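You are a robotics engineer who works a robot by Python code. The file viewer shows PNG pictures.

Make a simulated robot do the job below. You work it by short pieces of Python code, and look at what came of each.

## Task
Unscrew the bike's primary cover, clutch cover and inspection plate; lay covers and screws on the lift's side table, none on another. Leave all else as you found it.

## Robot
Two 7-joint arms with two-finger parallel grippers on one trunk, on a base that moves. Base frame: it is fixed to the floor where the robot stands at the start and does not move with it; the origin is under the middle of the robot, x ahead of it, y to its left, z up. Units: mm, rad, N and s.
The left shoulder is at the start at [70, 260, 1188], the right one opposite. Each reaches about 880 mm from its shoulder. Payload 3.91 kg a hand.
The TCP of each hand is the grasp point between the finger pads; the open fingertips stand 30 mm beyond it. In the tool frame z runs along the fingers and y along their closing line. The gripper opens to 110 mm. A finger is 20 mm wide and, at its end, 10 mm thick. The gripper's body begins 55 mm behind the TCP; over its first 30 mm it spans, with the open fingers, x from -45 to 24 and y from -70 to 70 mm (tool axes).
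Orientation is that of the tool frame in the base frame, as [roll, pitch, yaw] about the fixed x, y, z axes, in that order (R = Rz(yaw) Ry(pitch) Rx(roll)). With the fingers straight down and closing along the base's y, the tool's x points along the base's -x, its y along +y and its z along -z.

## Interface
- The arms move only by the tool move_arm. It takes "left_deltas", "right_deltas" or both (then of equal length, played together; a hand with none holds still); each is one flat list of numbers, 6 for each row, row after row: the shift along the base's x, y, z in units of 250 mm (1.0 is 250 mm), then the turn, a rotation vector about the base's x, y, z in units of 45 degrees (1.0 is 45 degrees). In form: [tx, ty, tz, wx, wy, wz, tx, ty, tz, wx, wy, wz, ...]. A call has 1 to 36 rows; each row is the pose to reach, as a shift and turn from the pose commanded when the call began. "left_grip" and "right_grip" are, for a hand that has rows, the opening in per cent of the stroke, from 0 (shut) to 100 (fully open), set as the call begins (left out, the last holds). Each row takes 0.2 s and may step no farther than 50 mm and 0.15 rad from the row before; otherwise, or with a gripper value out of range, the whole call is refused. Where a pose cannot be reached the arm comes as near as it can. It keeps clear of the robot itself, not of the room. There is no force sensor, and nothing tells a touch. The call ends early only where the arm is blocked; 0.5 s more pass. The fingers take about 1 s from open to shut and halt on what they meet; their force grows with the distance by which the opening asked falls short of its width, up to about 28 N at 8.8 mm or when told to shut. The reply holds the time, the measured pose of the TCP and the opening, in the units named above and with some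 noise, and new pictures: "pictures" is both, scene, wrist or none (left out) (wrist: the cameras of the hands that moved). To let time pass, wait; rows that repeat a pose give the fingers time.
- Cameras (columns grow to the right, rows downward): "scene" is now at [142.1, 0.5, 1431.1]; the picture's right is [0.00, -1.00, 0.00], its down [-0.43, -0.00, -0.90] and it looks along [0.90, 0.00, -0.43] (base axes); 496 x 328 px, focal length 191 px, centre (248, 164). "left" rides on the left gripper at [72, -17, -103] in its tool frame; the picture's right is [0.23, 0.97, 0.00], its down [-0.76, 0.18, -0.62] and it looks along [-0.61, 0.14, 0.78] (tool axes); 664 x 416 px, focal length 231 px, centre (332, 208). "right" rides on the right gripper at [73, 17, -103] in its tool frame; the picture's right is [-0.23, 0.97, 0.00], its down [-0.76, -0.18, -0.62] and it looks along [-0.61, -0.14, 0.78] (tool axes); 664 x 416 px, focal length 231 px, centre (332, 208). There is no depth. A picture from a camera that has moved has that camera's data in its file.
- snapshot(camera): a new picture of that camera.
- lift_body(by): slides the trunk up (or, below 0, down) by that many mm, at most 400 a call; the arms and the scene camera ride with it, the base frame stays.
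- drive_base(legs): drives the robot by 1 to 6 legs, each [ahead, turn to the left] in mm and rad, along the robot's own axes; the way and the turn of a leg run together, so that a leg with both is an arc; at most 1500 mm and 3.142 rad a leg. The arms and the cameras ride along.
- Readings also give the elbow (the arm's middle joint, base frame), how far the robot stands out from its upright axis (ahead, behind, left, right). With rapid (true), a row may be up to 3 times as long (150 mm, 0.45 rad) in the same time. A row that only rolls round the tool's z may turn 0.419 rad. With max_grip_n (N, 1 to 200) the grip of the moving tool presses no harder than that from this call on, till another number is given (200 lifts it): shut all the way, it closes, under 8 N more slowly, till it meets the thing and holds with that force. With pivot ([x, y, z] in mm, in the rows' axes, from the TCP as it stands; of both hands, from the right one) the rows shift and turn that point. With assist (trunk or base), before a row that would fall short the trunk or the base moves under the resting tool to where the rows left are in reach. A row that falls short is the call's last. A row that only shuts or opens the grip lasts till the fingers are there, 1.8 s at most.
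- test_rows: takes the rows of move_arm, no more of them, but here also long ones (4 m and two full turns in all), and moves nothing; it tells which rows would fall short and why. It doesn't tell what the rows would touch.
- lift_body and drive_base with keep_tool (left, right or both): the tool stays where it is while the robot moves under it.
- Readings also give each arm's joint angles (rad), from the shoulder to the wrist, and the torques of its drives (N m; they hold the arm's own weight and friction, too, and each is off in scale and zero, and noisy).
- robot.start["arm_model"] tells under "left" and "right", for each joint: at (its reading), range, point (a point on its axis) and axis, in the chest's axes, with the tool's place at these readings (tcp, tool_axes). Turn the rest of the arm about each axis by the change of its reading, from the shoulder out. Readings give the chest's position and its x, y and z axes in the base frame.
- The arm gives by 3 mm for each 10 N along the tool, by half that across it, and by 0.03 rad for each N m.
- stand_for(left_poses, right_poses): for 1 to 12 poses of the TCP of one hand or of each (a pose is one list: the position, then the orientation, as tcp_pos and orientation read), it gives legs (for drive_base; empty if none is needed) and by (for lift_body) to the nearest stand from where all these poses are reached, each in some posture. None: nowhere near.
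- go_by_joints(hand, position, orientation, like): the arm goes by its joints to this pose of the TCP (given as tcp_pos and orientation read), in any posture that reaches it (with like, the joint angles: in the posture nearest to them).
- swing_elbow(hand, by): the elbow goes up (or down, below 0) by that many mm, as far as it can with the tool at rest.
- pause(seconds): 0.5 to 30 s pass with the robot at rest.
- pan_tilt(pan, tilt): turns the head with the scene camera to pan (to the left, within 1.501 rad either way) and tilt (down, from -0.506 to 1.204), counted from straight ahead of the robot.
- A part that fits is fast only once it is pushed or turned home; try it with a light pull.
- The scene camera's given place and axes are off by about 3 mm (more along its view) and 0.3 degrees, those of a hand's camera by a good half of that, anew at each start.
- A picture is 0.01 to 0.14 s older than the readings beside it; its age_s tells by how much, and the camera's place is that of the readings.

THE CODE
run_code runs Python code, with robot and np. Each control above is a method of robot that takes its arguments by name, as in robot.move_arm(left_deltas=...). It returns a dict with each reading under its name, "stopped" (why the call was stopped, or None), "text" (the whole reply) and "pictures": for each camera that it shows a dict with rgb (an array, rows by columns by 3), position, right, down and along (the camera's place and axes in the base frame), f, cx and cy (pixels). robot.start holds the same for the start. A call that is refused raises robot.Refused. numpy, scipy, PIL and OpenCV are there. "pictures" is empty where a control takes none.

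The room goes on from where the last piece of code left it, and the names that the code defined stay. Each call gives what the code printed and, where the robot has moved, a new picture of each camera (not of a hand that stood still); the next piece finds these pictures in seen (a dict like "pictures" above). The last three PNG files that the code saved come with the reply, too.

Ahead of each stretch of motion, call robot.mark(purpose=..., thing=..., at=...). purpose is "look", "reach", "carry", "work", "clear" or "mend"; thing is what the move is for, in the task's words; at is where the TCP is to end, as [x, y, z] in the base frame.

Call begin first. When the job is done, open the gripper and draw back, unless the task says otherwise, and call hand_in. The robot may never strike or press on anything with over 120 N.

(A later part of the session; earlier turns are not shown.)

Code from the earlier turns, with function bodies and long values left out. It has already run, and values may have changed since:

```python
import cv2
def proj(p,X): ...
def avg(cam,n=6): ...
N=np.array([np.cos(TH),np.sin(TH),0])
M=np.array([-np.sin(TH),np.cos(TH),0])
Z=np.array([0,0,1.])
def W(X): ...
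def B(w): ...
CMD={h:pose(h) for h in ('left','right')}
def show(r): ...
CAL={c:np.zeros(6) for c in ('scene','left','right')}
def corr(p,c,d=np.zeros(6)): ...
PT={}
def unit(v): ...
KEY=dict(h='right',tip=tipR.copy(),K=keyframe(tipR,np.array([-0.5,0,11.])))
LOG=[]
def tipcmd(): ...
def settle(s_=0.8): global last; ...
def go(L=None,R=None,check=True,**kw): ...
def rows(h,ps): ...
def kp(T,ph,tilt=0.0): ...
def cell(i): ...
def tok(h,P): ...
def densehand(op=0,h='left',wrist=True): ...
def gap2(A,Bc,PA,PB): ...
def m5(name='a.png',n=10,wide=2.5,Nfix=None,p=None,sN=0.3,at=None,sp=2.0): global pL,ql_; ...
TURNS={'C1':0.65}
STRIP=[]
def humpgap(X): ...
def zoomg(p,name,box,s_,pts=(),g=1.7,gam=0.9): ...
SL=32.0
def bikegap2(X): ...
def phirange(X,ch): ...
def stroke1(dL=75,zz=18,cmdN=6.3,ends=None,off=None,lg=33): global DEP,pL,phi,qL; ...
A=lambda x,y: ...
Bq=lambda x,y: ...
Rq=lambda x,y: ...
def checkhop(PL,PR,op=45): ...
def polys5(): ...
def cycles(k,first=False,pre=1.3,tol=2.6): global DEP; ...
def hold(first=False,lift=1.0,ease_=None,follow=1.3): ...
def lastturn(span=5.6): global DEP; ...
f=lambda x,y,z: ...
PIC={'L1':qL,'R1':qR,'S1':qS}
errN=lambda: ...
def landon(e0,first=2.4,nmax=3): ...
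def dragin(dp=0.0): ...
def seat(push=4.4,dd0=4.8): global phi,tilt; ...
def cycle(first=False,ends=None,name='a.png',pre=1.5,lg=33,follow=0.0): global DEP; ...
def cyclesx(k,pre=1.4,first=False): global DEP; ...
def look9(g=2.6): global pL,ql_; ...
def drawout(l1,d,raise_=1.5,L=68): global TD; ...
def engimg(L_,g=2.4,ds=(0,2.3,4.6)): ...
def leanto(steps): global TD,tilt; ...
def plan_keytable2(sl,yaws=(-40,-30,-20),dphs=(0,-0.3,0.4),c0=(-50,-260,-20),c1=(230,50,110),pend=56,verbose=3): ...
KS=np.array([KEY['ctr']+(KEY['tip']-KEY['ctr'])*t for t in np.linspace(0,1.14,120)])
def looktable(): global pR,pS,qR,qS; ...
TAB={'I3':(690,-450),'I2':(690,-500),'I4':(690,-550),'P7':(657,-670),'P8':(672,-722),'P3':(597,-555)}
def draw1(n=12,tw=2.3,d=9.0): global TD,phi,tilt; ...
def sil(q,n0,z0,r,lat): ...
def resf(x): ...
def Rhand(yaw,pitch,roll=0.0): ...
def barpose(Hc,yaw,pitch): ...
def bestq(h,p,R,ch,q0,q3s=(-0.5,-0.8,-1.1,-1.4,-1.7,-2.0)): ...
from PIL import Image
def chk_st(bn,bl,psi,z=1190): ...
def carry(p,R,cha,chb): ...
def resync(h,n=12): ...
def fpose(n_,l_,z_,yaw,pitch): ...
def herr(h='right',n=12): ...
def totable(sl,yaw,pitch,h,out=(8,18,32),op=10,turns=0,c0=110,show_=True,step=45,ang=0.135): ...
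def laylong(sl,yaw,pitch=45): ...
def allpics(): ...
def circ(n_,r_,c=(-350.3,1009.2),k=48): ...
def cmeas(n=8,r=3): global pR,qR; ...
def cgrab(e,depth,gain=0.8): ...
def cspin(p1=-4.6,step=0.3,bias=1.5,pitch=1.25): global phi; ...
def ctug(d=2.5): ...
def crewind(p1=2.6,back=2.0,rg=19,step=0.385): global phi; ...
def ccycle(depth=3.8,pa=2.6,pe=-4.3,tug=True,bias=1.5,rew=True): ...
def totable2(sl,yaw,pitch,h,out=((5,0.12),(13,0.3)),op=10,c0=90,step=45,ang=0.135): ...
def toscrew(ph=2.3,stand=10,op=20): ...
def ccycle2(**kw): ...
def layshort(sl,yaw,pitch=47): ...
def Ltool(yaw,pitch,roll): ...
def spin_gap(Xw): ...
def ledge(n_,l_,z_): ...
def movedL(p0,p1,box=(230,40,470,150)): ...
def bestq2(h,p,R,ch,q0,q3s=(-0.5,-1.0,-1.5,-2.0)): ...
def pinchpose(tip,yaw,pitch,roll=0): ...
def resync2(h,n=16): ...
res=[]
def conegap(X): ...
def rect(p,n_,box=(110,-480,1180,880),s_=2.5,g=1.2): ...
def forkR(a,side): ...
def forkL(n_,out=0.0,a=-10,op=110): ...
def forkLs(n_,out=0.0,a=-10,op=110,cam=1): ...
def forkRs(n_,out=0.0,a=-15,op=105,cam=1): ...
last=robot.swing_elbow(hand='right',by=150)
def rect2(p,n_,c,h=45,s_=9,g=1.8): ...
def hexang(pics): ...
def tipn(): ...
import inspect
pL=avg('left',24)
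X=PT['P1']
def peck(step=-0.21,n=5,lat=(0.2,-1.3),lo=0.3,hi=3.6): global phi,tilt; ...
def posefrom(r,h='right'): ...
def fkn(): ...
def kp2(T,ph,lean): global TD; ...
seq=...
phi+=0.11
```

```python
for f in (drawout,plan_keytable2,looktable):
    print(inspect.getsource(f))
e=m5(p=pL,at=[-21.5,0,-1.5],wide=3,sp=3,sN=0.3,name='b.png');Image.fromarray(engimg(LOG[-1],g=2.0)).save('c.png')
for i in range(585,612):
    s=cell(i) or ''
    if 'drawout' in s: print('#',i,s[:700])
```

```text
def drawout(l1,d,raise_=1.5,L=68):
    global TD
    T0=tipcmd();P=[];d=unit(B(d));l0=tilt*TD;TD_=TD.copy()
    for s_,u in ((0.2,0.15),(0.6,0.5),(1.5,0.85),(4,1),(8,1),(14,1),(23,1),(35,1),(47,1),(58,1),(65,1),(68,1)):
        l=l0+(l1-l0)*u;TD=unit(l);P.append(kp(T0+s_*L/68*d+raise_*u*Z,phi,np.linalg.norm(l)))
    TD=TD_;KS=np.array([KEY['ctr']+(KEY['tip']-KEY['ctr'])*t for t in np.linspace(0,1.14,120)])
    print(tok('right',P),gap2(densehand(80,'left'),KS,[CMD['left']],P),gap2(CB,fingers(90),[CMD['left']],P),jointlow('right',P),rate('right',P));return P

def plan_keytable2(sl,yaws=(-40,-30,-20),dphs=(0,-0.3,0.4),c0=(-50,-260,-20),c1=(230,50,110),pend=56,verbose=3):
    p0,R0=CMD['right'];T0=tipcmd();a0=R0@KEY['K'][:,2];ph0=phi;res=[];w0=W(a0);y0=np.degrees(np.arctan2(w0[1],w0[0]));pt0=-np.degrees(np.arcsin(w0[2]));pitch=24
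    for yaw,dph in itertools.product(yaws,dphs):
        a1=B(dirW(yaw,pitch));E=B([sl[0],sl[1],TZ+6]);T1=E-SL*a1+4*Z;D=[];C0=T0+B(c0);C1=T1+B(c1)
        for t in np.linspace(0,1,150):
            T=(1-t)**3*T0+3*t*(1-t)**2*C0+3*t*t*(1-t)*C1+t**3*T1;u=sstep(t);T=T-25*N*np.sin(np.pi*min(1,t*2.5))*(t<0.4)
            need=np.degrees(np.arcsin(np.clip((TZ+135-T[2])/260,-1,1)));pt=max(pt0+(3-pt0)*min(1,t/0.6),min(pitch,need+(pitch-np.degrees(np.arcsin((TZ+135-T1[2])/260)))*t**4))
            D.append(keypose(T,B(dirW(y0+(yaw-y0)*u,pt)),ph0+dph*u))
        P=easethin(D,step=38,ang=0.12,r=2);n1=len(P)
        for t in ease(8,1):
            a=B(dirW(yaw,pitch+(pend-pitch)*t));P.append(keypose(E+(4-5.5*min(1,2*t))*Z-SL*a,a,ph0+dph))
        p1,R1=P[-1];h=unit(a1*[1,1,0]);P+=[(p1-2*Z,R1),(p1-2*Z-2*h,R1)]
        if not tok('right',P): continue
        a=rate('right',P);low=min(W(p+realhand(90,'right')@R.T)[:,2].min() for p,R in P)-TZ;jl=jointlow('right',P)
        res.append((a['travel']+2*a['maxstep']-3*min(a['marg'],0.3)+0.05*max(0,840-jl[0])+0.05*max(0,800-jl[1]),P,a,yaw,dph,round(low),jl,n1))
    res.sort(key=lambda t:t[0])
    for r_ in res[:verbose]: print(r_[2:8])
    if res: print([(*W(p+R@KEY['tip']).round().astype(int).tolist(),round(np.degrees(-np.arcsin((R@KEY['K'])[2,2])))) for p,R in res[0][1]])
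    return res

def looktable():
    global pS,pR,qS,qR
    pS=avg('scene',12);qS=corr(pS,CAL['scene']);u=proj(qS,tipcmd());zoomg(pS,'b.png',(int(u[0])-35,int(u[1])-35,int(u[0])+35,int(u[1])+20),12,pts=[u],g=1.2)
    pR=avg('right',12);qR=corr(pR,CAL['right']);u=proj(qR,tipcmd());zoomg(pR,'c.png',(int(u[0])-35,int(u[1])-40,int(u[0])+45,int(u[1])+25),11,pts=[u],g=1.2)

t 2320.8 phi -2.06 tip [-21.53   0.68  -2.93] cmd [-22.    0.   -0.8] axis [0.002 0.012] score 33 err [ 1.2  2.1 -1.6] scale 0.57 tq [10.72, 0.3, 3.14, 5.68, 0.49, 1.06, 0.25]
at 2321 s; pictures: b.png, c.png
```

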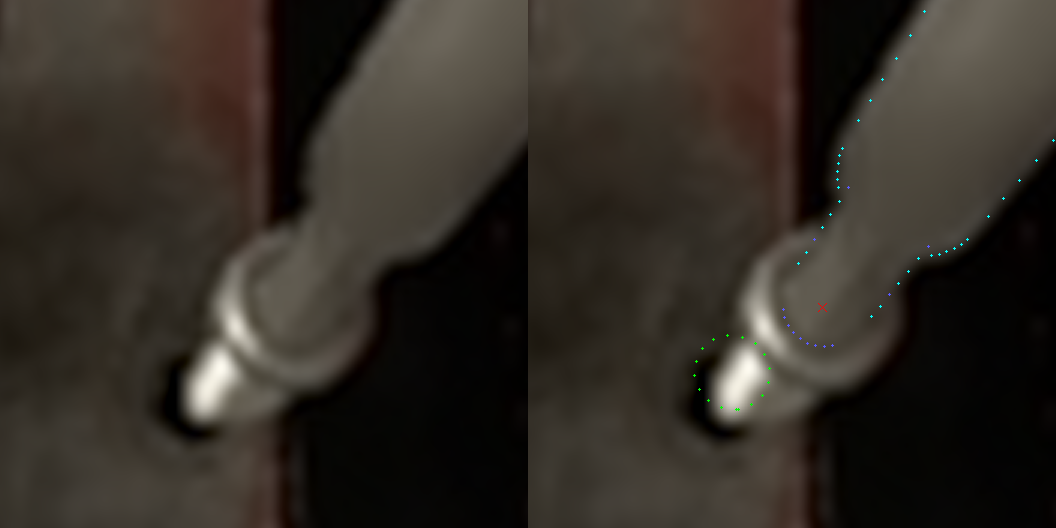

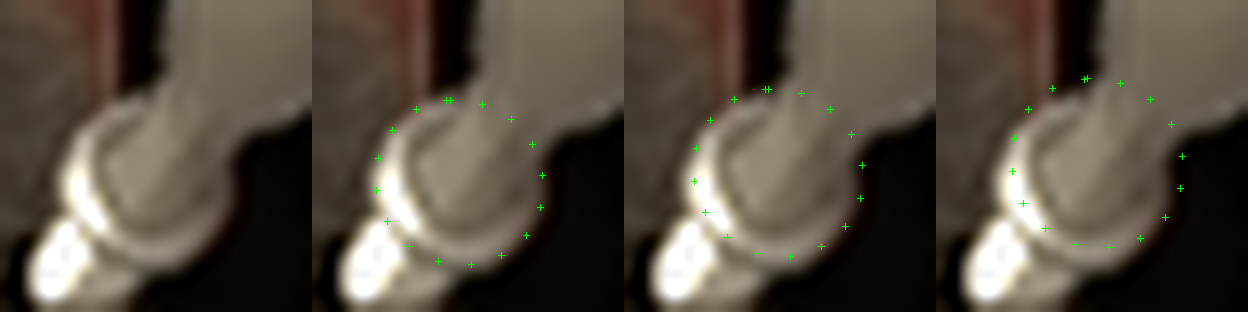

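```python
ims=[]
for k in ('P5','P3','P4','P2'):
    l=[l for l in LOG if l.get('cur')==k and 'T' in l][-1];print(k,l['t'],W(l['T']-PT[k]).round(1),W(l['a']).round(2));ims.append(cv2.resize(engimg(l,g=2.0),(1000,250)))
Image.fromarray(np.vstack(ims)).save('a.png');print(SL)
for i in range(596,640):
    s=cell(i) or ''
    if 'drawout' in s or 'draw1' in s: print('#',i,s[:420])
```

```text
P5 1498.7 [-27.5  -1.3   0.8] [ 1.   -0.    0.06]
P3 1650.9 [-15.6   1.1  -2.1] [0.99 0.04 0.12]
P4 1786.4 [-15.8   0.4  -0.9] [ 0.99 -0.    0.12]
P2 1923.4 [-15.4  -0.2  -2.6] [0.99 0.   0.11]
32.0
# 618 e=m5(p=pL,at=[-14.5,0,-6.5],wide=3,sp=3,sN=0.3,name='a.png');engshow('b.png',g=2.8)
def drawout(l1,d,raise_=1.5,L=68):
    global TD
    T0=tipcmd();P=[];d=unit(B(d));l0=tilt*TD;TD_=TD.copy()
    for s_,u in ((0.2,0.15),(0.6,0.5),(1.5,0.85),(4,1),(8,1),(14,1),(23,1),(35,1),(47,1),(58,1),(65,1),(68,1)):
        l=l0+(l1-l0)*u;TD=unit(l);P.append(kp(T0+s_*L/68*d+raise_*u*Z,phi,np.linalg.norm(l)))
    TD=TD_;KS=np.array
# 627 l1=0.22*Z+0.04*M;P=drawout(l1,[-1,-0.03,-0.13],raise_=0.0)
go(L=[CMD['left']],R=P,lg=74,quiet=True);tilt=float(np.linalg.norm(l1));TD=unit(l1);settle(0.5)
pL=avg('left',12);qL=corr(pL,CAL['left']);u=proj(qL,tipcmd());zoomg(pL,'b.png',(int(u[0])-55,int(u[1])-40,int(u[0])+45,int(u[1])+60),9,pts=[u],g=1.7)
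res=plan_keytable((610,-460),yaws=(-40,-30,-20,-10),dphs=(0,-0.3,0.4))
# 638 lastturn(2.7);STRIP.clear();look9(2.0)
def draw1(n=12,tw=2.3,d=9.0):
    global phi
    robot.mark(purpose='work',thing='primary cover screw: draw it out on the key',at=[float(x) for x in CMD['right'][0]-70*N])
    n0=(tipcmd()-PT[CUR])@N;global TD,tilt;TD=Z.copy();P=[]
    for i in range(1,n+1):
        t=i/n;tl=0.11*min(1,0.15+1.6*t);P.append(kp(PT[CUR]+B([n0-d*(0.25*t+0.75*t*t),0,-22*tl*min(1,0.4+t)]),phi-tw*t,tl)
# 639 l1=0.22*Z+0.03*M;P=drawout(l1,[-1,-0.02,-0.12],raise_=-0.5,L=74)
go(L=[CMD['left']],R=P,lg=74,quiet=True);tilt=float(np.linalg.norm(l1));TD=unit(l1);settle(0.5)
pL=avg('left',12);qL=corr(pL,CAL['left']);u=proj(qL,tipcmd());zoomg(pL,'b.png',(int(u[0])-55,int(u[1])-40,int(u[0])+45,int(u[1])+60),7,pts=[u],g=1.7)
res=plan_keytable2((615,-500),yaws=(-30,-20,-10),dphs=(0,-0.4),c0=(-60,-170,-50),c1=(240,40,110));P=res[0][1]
at 2321 s; pictures: a.png
```

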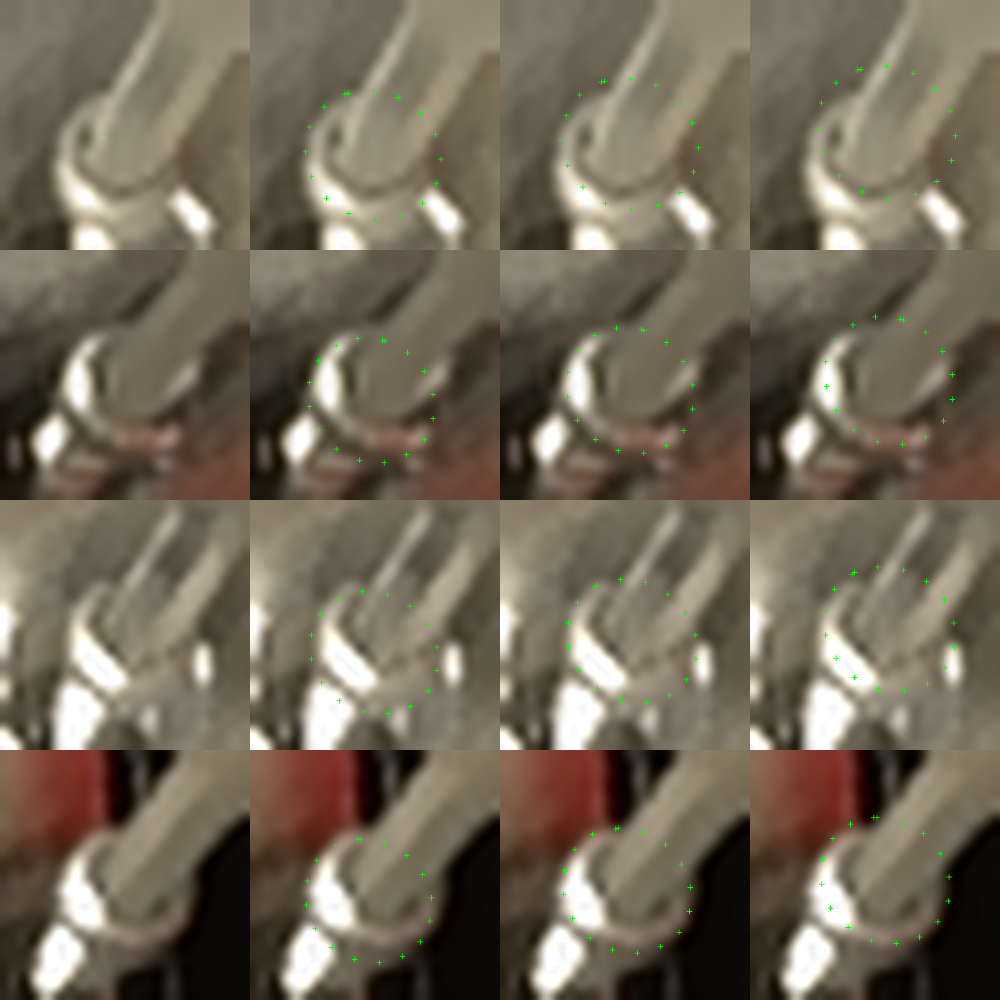

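```python
robot.mark(purpose='mend',thing='primary cover screw P1: push the key home in the loose screw',at=[float(x) for x in CMD['right'][0]+5*N])
seq=[((-21,0,-1.0),0.0,0.03),((-19.6,0,-1.2),-0.02,0.04),((-18.3,0,-1.3),0.0,0.045),((-17.2,0,-1.3),-0.03,0.05)]
go(R=[kp(X+B(d),phi+a,t) for d,a,t in seq],quiet=True);phi-=0.03;tilt=0.05;settle(0.5);look9(2.4);print(herr()[0].round(1),last['right_joint torques'])
e=m5(p=pL,at=[-17.2+errN(),0,-2.5],wide=3,sp=3,sN=0.3,name='b.png');Image.fromarray(engimg(LOG[-1],g=2.0)).save('c.png')
```

```text
tip cmd [-17.2   0.   -1.3] err [ 0.1  2.5 -2.3]
[ 0.6 -0.2 -3.1] [10.59, -0.03, 3.08, 5.71, 0.63, 1.06, 0.24]
t 2322.4 phi -2.09 tip [-17.1   -0.67  -2.66] cmd [-17.2   0.   -1.3] axis [-0.004  0.045] score 30 err [ 0.1  2.5 -2.3] scale 0.59 tq [10.59, -0.03, 3.08, 5.71, 0.63, 1.06, 0.24]
at 2322 s; pictures: scene, right, a.png, b.png, c.png
```

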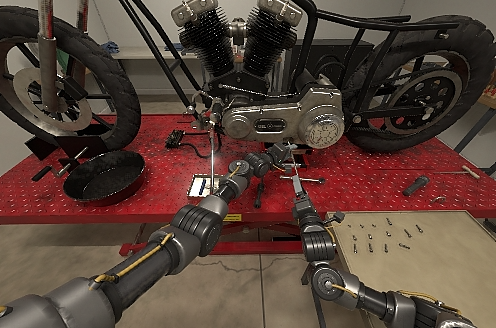

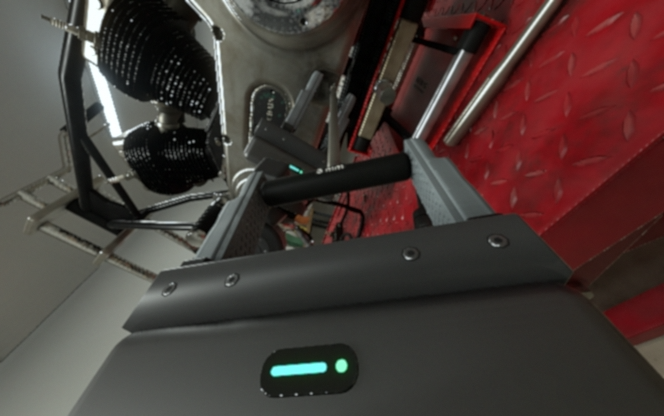

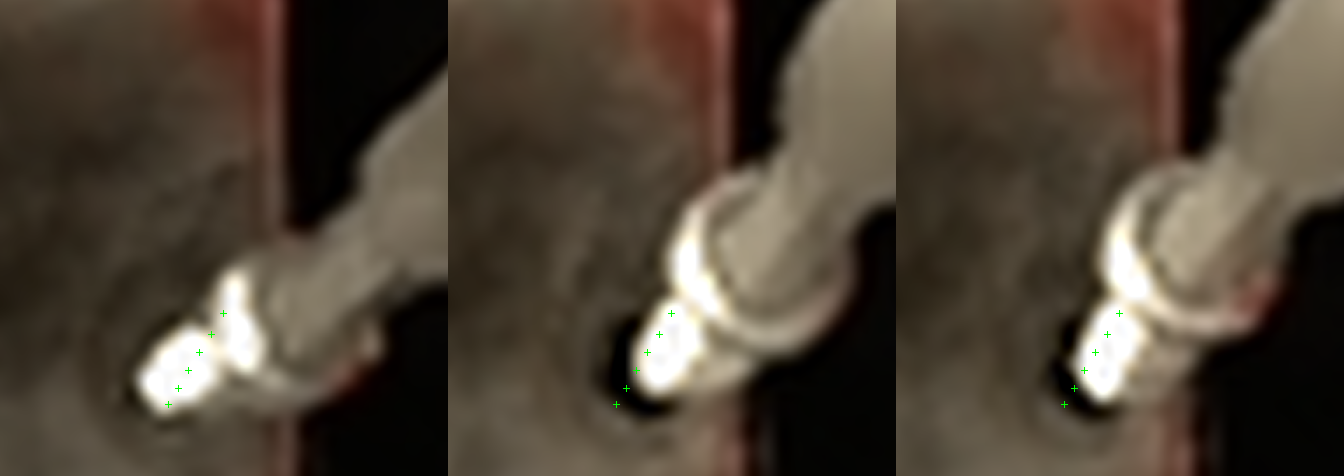

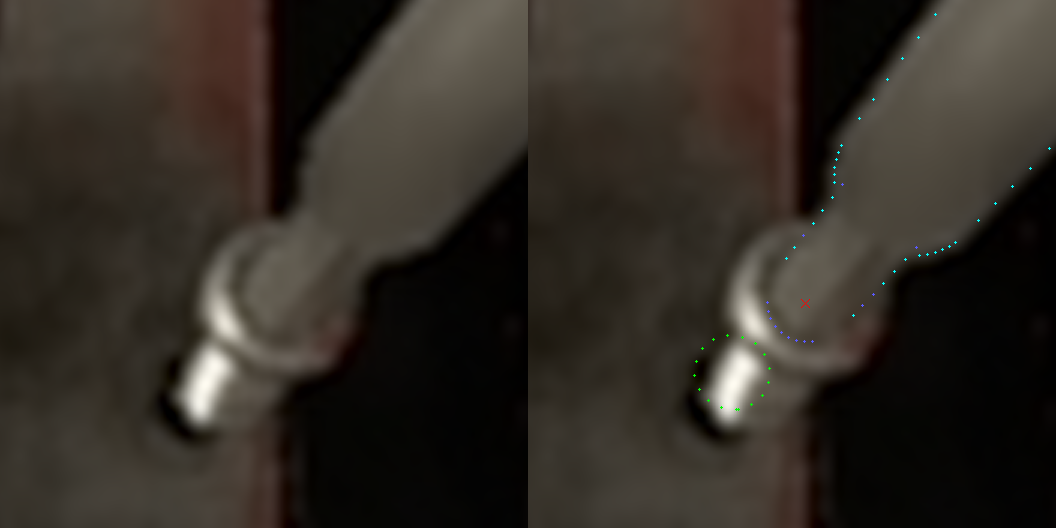

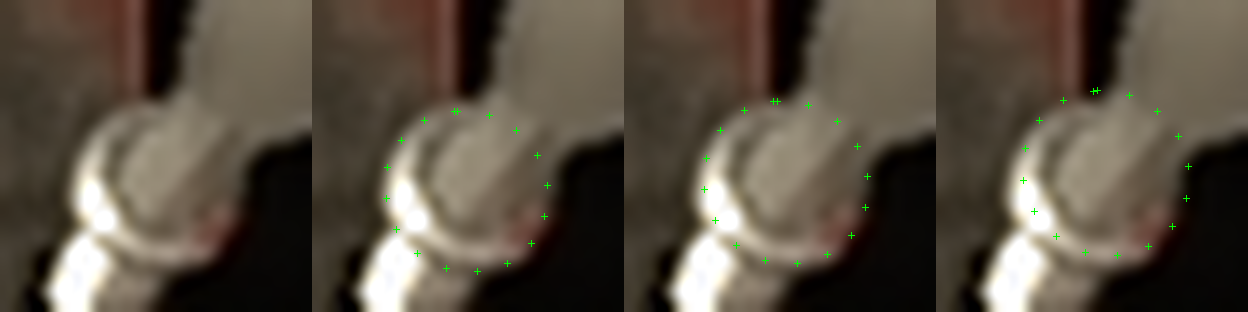

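```python
seq=[((-16.2,0,-1.8),0.04,0.06),((-15.2,0,-2.2),-0.03,0.065),((-14.2,0,-2.4),0.04,0.07),((-13.2,0,-2.4),-0.04,0.075)]
go(R=[kp(X+B(d),phi+a,t) for d,a,t in seq],quiet=True);phi-=0.04;tilt=0.075;settle(0.5);look9(2.4);print(herr()[0].round(1),last['right_joint torques'])
e=m5(p=pL,at=[-13.2+errN(),0,-3],wide=3,sp=3,sN=0.3,name='b.png');Image.fromarray(engimg(LOG[-1],g=2.0)).save('c.png')
```

```text
tip cmd [-13.2  -0.   -2.4] err [-0.2  2.1 -2.6]
[-1.5 -0.3 -3.4] [11.99, 0.05, 4.01, 5.37, 0.67, 1.05, 0.23]
t 2324.0 phi -2.13 tip [-13.41  -0.82  -4.01] cmd [-13.2  -0.   -2.4] axis [-0.006  0.071] score 27 err [-0.2  2.1 -2.6] scale 0.07 tq [11.99, 0.05, 4.01, 5.37, 0.67, 1.05, 0.23]
at 2324 s; pictures: scene, right, a.png, b.png, c.png
```

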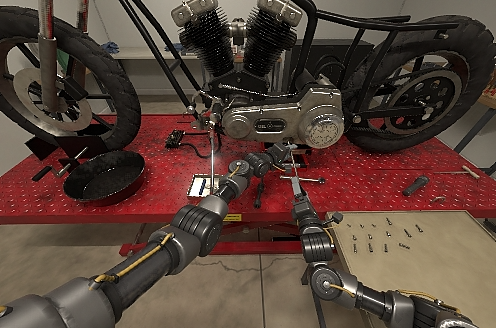

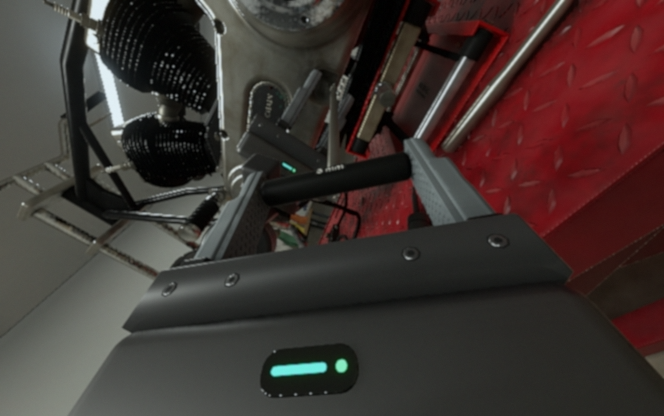

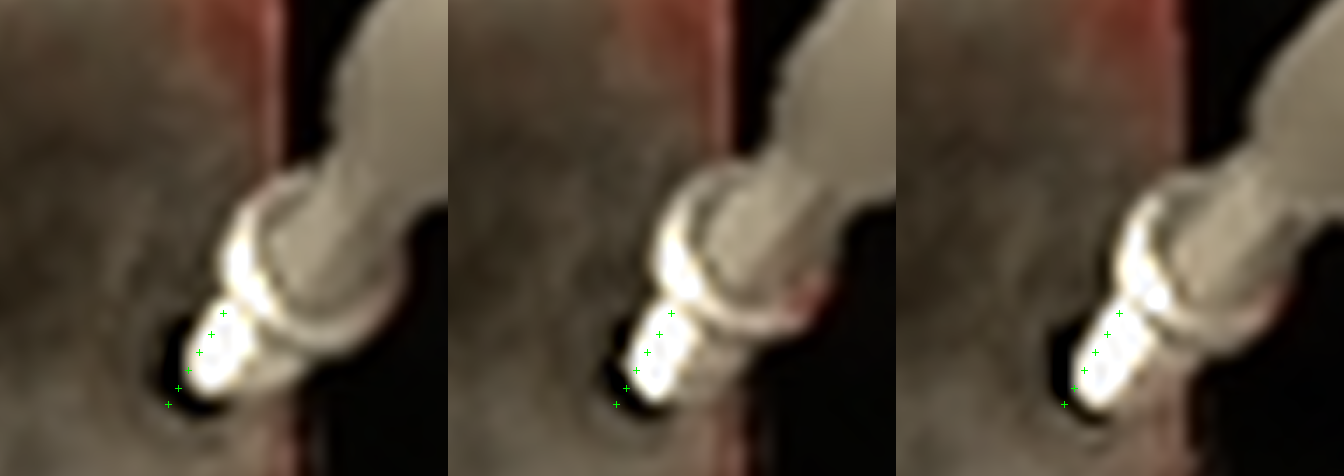

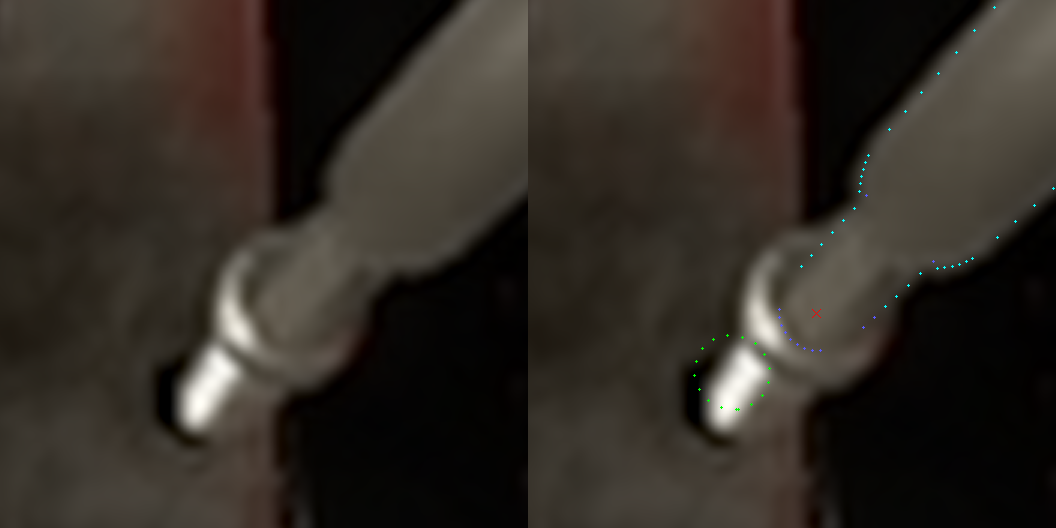

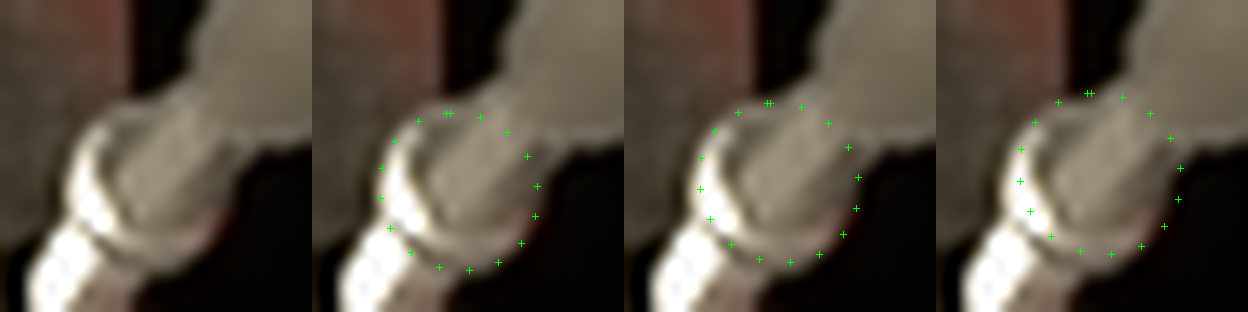

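```python
robot.mark(purpose='carry',thing='primary cover screw P1, on the key, to the side table',at=[float(x) for x in CMD['right'][0]-70*N])
TD=Z.copy();l1=0.21*Z+0.03*M;P=drawout(l1,[-1,-0.02,-0.09],raise_=0.0,L=72)
go(L=[CMD['left']],R=P,lg=74,quiet=True);tilt=float(np.linalg.norm(l1));TD=unit(l1);settle(0.5)
pL=avg('left',12);qL=corr(pL,CAL['left']);u=proj(qL,tipcmd());zoomg(pL,'b.png',(int(u[0])-55,int(u[1])-40,int(u[0])+45,int(u[1])+60),7,pts=[u],g=1.7)
res=plan_keytable2((570,-442),yaws=(-30,-20,-10),dphs=(0,-0.4,0.4),c0=(-40,-170,20),c1=(240,-10,130));P=res[0][1];print(gap2(densehand(82,'left'),KS,[CMD['left']],P[:7]),[round(bikegap2(W(p+KS@R.T)).min()) for p,R in P[:14]])
```

```text
True [32, 32, 30, 29, 30, 30, 31, 33, 35, 36, 37, 37] [24, 28, 35, 40, 44, 49, 57, 68, 79, 90, 97, 101] [862. 801.] {'n': 12, 'err': np.float64(0.0), 'marg': np.float64(0.26), 'travel': np.float64(0.6), 'maxstep': np.float64(0.09), 'q': array([ 0.29,  0.49, -1.33,  1.83,  1.21, -0.12, -1.85])}
Traceback (most recent call last):
  File "code779", line 5, in <module>
    res=plan_keytable2((570,-442),yaws=(-30,-20,-10),dphs=(0,-0.4,0.4),c0=(-40,-170,20),c1=(240,-10,130));P=res[0][1];print(gap2(densehand(82,'left'),KS,[CMD['left']],P[:7]),[round(bikegap2(W(p+KS@R.T)).min()) for p,R in P[:14]])
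                                                                                                            ~~~^^^
IndexError: list index out of range
at 2328 s; pictures: scene, right, left, b.png
```

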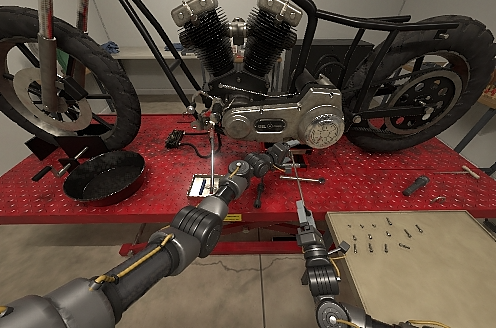

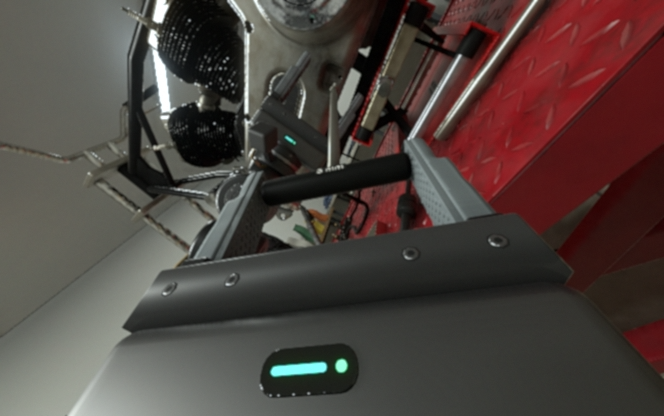

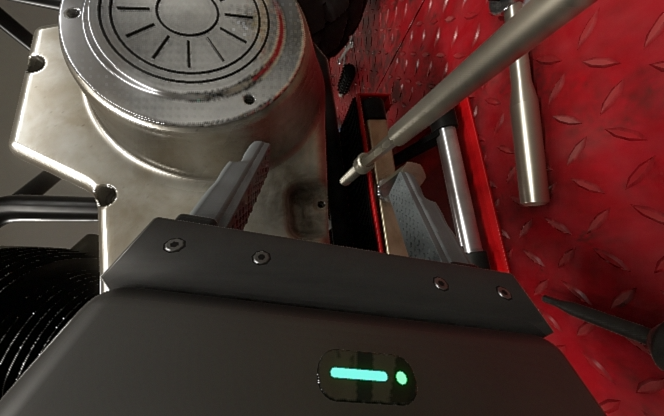

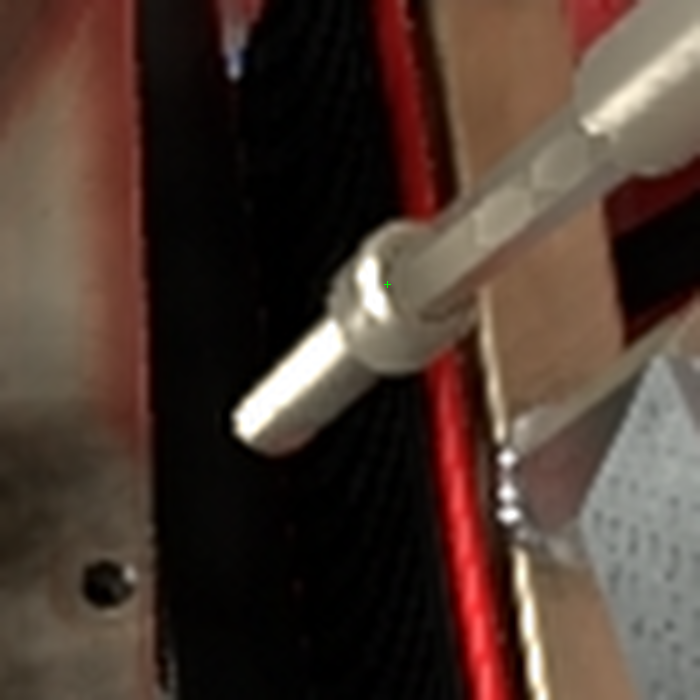

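```python
_tok=tok;MSG=[]
def tok(h,P):
    t=robot.test_rows(**{h+'_deltas':rows(h,P)})['text'] if len(P)<=36 else 'too many %d'%len(P)
    MSG.append((len(P),t[:260]));return 'every row' in t
try:
    res=plan_keytable2((570,-442),yaws=(-35,-20,-5),dphs=(0,-0.7),c0=(-40,-170,20),c1=(240,-10,130))
    for m_ in MSG: print(m_)
finally: tok=_tok
```

```text
(23, "right hand would fall short: row 13, 14, 15, 16, 17, 18, 19, 20, 21, 22, 23 (row 13: the arm would meet the robot's body; short by 8.0 mm and 0.017 rad; the last pose is in reach with the trunk moved by 200.0 mm; with assist the robot looks for a place from wh")
(25, 'right hand would fall short: row 11, 12, 13, 14, 15, 16, 17, 18, 19, 20, 21, 22, 23, 24, 25 (row 11: joint 5, 7 at its end (1 is at the shoulder); short by 28.0 mm and 0.105 rad; the last pose is in reach with the trunk moved by 200.0 mm; with assist the robot')
(23, 'right hand would fall short: row 12, 13, 14, 15, 16, 17, 18, 19, 20, 21, 22, 23 (row 12: joint 4 at its end (1 is at the shoulder); short by 19.0 mm and 0.052 rad; the last pose is in reach with the trunk moved by 200.0 mm; with assist the robot looks for a pl')
(24, "right hand would fall short: row 13, 14, 15, 16, 17, 18, 19, 20, 21, 22, 23, 24 (row 13: the arm would meet the robot's body; short by 21.0 mm and 0.052 rad; the last pose is in reach with the trunk moved by 200.0 mm; with assist the robot looks for a place fr")
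(24, 'right hand would fall short: row 15, 16, 17, 18, 19, 20, 21, 22, 23, 24 (row 15: joint 4 at its end (1 is at the shoulder); short by 9.0 mm and 0.035 rad; the last pose is in reach with the trunk moved by 200.0 mm; with assist the robot looks for a place from ')
(24, 'right hand would fall short: row 15, 16, 17, 18, 19, 20, 21, 22, 23, 24 (row 15: joint 4 at its end (1 is at the shoulder); short by 9.0 mm and 0.035 rad; the last pose is in reach with the trunk moved by 200.0 mm; with assist the robot looks for a place from ')
at 2328 s; pictures: scene
```

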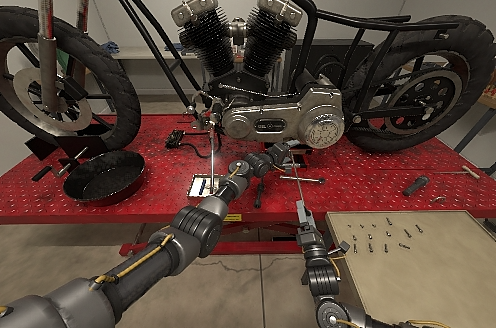

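```python
res=plan_keytable2((724,-690),yaws=(-55,-45,-35),dphs=(0,-0.4,0.4),c0=(-40,-170,20),c1=(130,130,120))
if not res: res=plan_keytable2((724,-690),yaws=(-45,-35,-25),dphs=(0,0.8),c0=(-50,-200,30),c1=(90,110,130))
P=res[0][1];KS=np.array([KEY['ctr']+(KEY['tip']-KEY['ctr'])*t for t in np.linspace(0,1.14,120)])
print(gap2(densehand(82,'left'),KS,[CMD['left']],P[:7]),[round(bikegap2(W(p+KS@R.T)).min()) for p,R in P[:14]],[round(conegap(W(p+KS@R.T)).min()) for p,R in P[:14]])
```

```text
({'n': 24, 'err': np.float64(0.0), 'marg': np.float64(0.0), 'travel': np.float64(5.4), 'maxstep': np.float64(0.55), 'q': array([ 0.58,  1.39, -0.41,  2.04, -1.4 , -0.51,  0.26])}, -25, 0, 51, array([865., 805.]), 14)
({'n': 25, 'err': np.float64(0.0), 'marg': np.float64(0.0), 'travel': np.float64(5.9), 'maxstep': np.float64(0.56), 'q': array([ 0.57,  1.39, -0.4 ,  2.05, -1.4 , -0.52,  1.06])}, -25, 0.8, 51, array([865., 805.]), 15)
[(888, -243, 919, -12), (876, -262, 921, -11), (859, -294, 924, -9), (843, -328, 924, -8), (831, -369, 922, -6), (828, -418, 914, -3), (819, -469, 899, -1), (797, -518, 878, 2), (777, -557, 855, 3), (758, -592, 829, 6), (737, -624, 802, 12), (717, -653, 773, 18), (704, -670, 754, 22), (698, -678, 745, 24), (698, -678, 745, 26), (699, -678, 746, 31), (700, -679, 747, 35), (702, -680, 747, 40), (703, -680, 749, 45), (705, -681, 751, 49), (707, -682, 752, 54), (708, -682, 753, 56), (708, -682, 751, 56), (706, -682, 751, 56)]
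[40, 37, 57, 90, 132, 181, 237] [55, 41, 37, 49, 61, 74, 112, 117, 93, 66, 35, 3, -18, -28] [61, 47, 37, 45, 57, 73, 115, 172, 223, 272, 322, 369, 398, 411]
at 2328 s; pictures: scene
```

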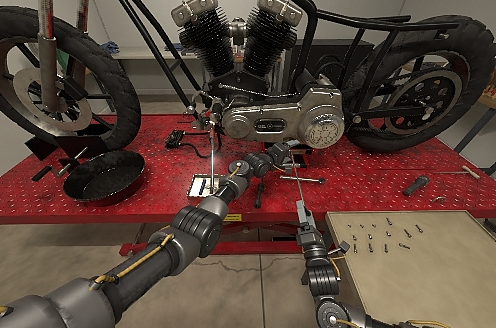

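```python
allr=[]
for sl,yaws,c1 in (((724,-690),(-28,-20,-12),(90,110,130)),((724,-690),(-28,-20),(110,40,120)),((722,-415),(-10,5),(120,0,120))):
    r_=plan_keytable2(sl,yaws=yaws,dphs=(0,0.4),c0=(-50,-200,30) if sl[1]<-500 else (-40,-120,10),c1=c1,verbose=4);allr.append(r_)
```

```text
({'n': 25, 'err': np.float64(0.0), 'marg': np.float64(0.11), 'travel': np.float64(4.2), 'maxstep': np.float64(0.25), 'q': array([-0.25,  2.01, -0.35,  1.98, -0.35, -0.16,  0.03])}, -12, 0, 51, array([865., 805.]), 15)
({'n': 25, 'err': np.float64(0.0), 'marg': np.float64(0.11), 'travel': np.float64(4.4), 'maxstep': np.float64(0.25), 'q': array([-0.26,  2.02, -0.36,  1.98, -0.33, -0.16,  0.44])}, -12, 0.4, 51, array([865., 805.]), 15)
({'n': 24, 'err': np.float64(0.0), 'marg': np.float64(0.01), 'travel': np.float64(4.9), 'maxstep': np.float64(0.38), 'q': array([-0.31,  1.89, -0.07,  2.05, -0.67, -0.33,  0.21])}, -20, 0, 51, array([865., 805.]), 14)
({'n': 24, 'err': np.float64(0.0), 'marg': np.float64(0.01), 'travel': np.float64(5.1), 'maxstep': np.float64(0.38), 'q': array([-0.31,  1.9 , -0.08,  2.05, -0.65, -0.33,  0.61])}, -20, 0.4, 51, array([865., 805.]), 14)
[(887, -243, 919, -12), (876, -263, 921, -11), (859, -294, 924, -9), (844, -327, 924, -8), (832, -364, 922, -6), (827, -405, 917, -4), (827, -448, 907, -2), (811, -488, 893, 0), (794, -526, 875, 2), (777, -560, 856, 3), (759, -593, 833, 5), (737, -628, 804, 11), (716, -658, 774, 18), (702, -676, 755, 22), (695, -684, 745, 24), (696, -684, 745, 26), (697, -684, 746, 31), (698, -685, 747, 35), (700, -685, 747, 40), (702, -685, 749, 45), (704, -686, 751, 49), (705, -686, 752, 54), (706, -686, 753, 56), (706, -686, 751, 56), (705, -686, 751, 56)]
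({'n': 25, 'err': np.float64(0.0), 'marg': np.float64(0.08), 'travel': np.float64(5.1), 'maxstep': np.float64(0.38), 'q': array([-0.31,  1.89, -0.07,  2.05, -0.66, -0.33,  0.61])}, -20, 0.4, 51, array([865., 805.]), 15)
({'n': 24, 'err': np.float64(0.0), 'marg': np.float64(0.07), 'travel': np.float64(5.0), 'maxstep': np.float64(0.44), 'q': array([ 0.4 ,  1.48, -0.31,  2.02, -1.22, -0.42,  0.09])}, -20, 0, 51, array([865., 805.]), 14)
({'n': 24, 'err': np.float64(0.0), 'marg': np.float64(0.0), 'travel': np.float64(5.5), 'maxstep': np.float64(0.77), 'q': array([ 0.75,  1.36, -0.58,  2.06, -1.46, -0.55,  0.38])}, -28, 0, 51, array([865., 805.]), 14)
({'n': 24, 'err': np.float64(0.0), 'marg': np.float64(0.0), 'travel': np.float64(5.7), 'maxstep': np.float64(0.77), 'q': array([ 0.74,  1.36, -0.58,  2.06, -1.45, -0.55,  0.78])}, -28, 0.4, 51, array([865., 805.]), 14)
[(887, -243, 919, -12), (876, -263, 921, -11), (860, -295, 923, -9), (846, -330, 924, -8), (836, -369, 921, -6), (832, -413, 916, -4), (834, -459, 906, -2), (822, -504, 892, 0), (805, -549, 874, 2), (787, -587, 852, 3), (768, -620, 828, 6), (746, -647, 802, 12), (722, -667, 774, 18), (705, -676, 754, 22), (697, -680, 745, 24), (697, -680, 745, 26), (698, -681, 746, 31), (699, -681, 747, 35), (701, -682, 747, 40), (703, -682, 749, 45), (704, -683, 751, 49), (706, -684, 752, 54), (707, -684, 753, 56), (707, -684, 751, 56), (705, -683, 751, 56)]
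at 2328 s; pictures: scene
```

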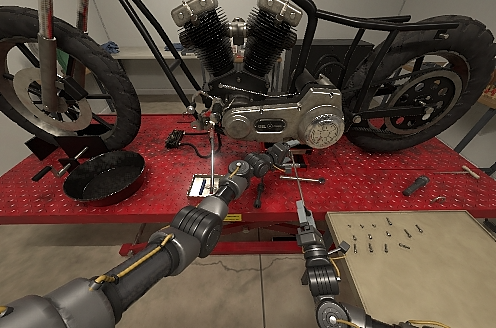

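```python
_,P,a,yaw,dph,low,jl,n1=allr[0][0]
robot.mark(purpose='carry',thing='primary cover screw P1, on the key, to the side table',at=[float(x) for x in P[-1][0]])
go(R=P,quiet=True); phi+=dph; settle(0.5); show(last); looktable()
```

```text
t=2333.8 stopped=None
 left W=[ 906.2 -217.3  931.8] err=[-0.2  0.1  0.5] rot=[ 0.002 -0.001 -0.003] grip=81.3 q=[ 0.89 -0.3  -0.22  0.68 -0.42 -0.23  1.41]
 right W=[ 567.5 -655.4  959.4] err=[ 1.3  1.5 -1. ] rot=[ 0.001 -0.004 -0.004] grip=89.0 q=[-0.26  2.02 -0.35  1.98 -0.34 -0.17  0.04]
at 2334 s; pictures: scene, right, b.png, c.png
```

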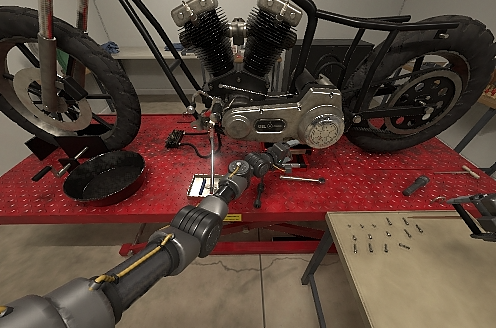

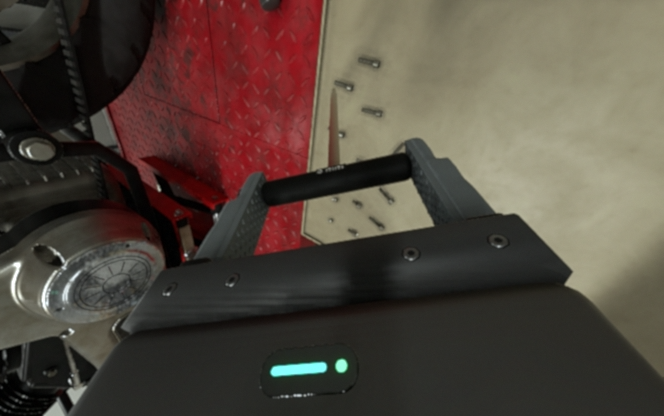

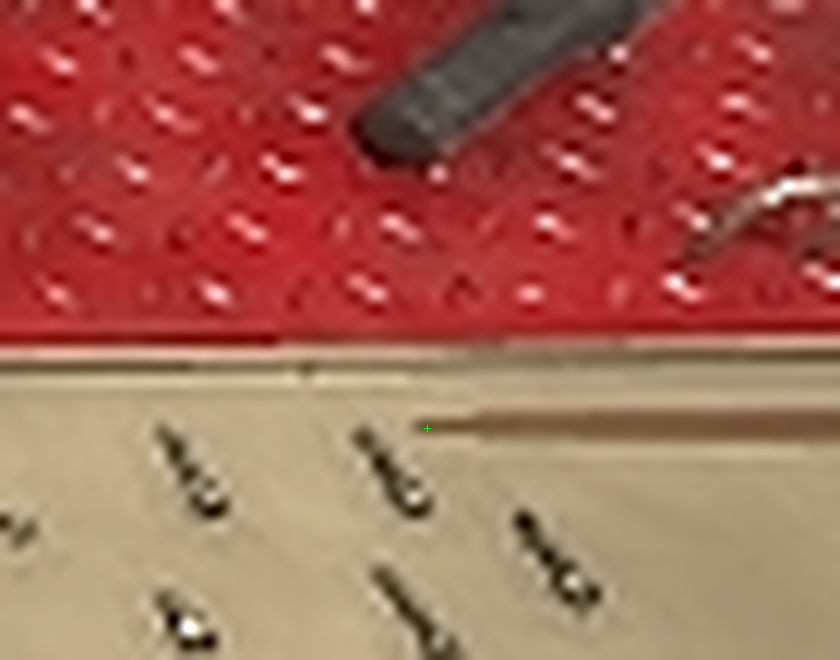

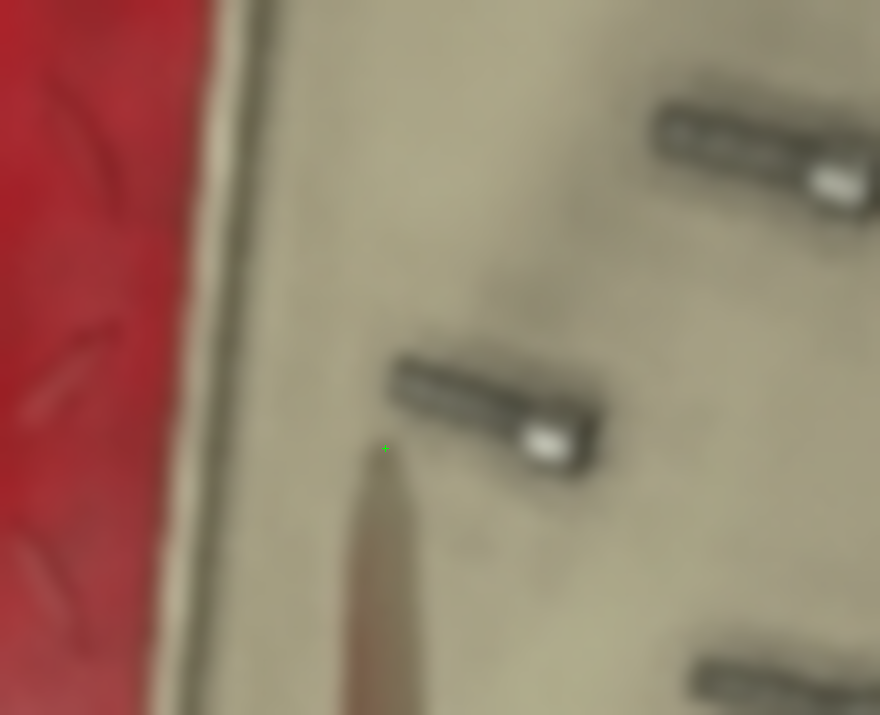

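```python
TAB['P1']=(705,-684);print(list(PIC.keys()))
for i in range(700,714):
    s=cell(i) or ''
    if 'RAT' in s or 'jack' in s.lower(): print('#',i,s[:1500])
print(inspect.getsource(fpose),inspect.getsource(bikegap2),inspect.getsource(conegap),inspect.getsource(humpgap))
for k,nm in (('Rjack','a.png'),('L3','b.png')):
    p=PIC[k];print(k,W(p['position']).round());Image.fromarray(cv2.resize((255*(np.asarray(p['rgb'],np.float32)/255)**0.65).astype(np.uint8),None,fx=2,fy=2,interpolation=cv2.INTER_CUBIC)).save(nm)
```

```text
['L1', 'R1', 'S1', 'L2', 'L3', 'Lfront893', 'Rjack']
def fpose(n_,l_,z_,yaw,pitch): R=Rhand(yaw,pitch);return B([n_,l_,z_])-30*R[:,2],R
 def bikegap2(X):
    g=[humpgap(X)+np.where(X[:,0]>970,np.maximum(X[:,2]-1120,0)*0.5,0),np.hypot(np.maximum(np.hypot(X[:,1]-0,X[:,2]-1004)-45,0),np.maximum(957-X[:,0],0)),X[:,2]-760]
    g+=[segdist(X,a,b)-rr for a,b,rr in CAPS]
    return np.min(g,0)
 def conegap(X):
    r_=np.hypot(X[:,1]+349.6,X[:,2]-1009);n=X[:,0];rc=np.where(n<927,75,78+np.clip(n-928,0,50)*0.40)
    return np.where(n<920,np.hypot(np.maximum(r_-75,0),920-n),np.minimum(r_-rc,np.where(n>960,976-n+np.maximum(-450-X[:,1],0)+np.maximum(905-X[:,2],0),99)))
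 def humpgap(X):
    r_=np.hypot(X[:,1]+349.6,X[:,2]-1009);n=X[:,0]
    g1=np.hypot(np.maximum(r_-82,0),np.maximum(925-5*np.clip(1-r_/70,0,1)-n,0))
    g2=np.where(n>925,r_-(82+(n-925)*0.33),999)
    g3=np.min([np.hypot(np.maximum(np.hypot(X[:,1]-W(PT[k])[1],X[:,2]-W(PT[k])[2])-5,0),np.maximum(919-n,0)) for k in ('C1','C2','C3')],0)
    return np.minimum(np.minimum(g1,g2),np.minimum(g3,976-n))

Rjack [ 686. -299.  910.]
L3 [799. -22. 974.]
at 2334 s; pictures: a.png, b.png
```

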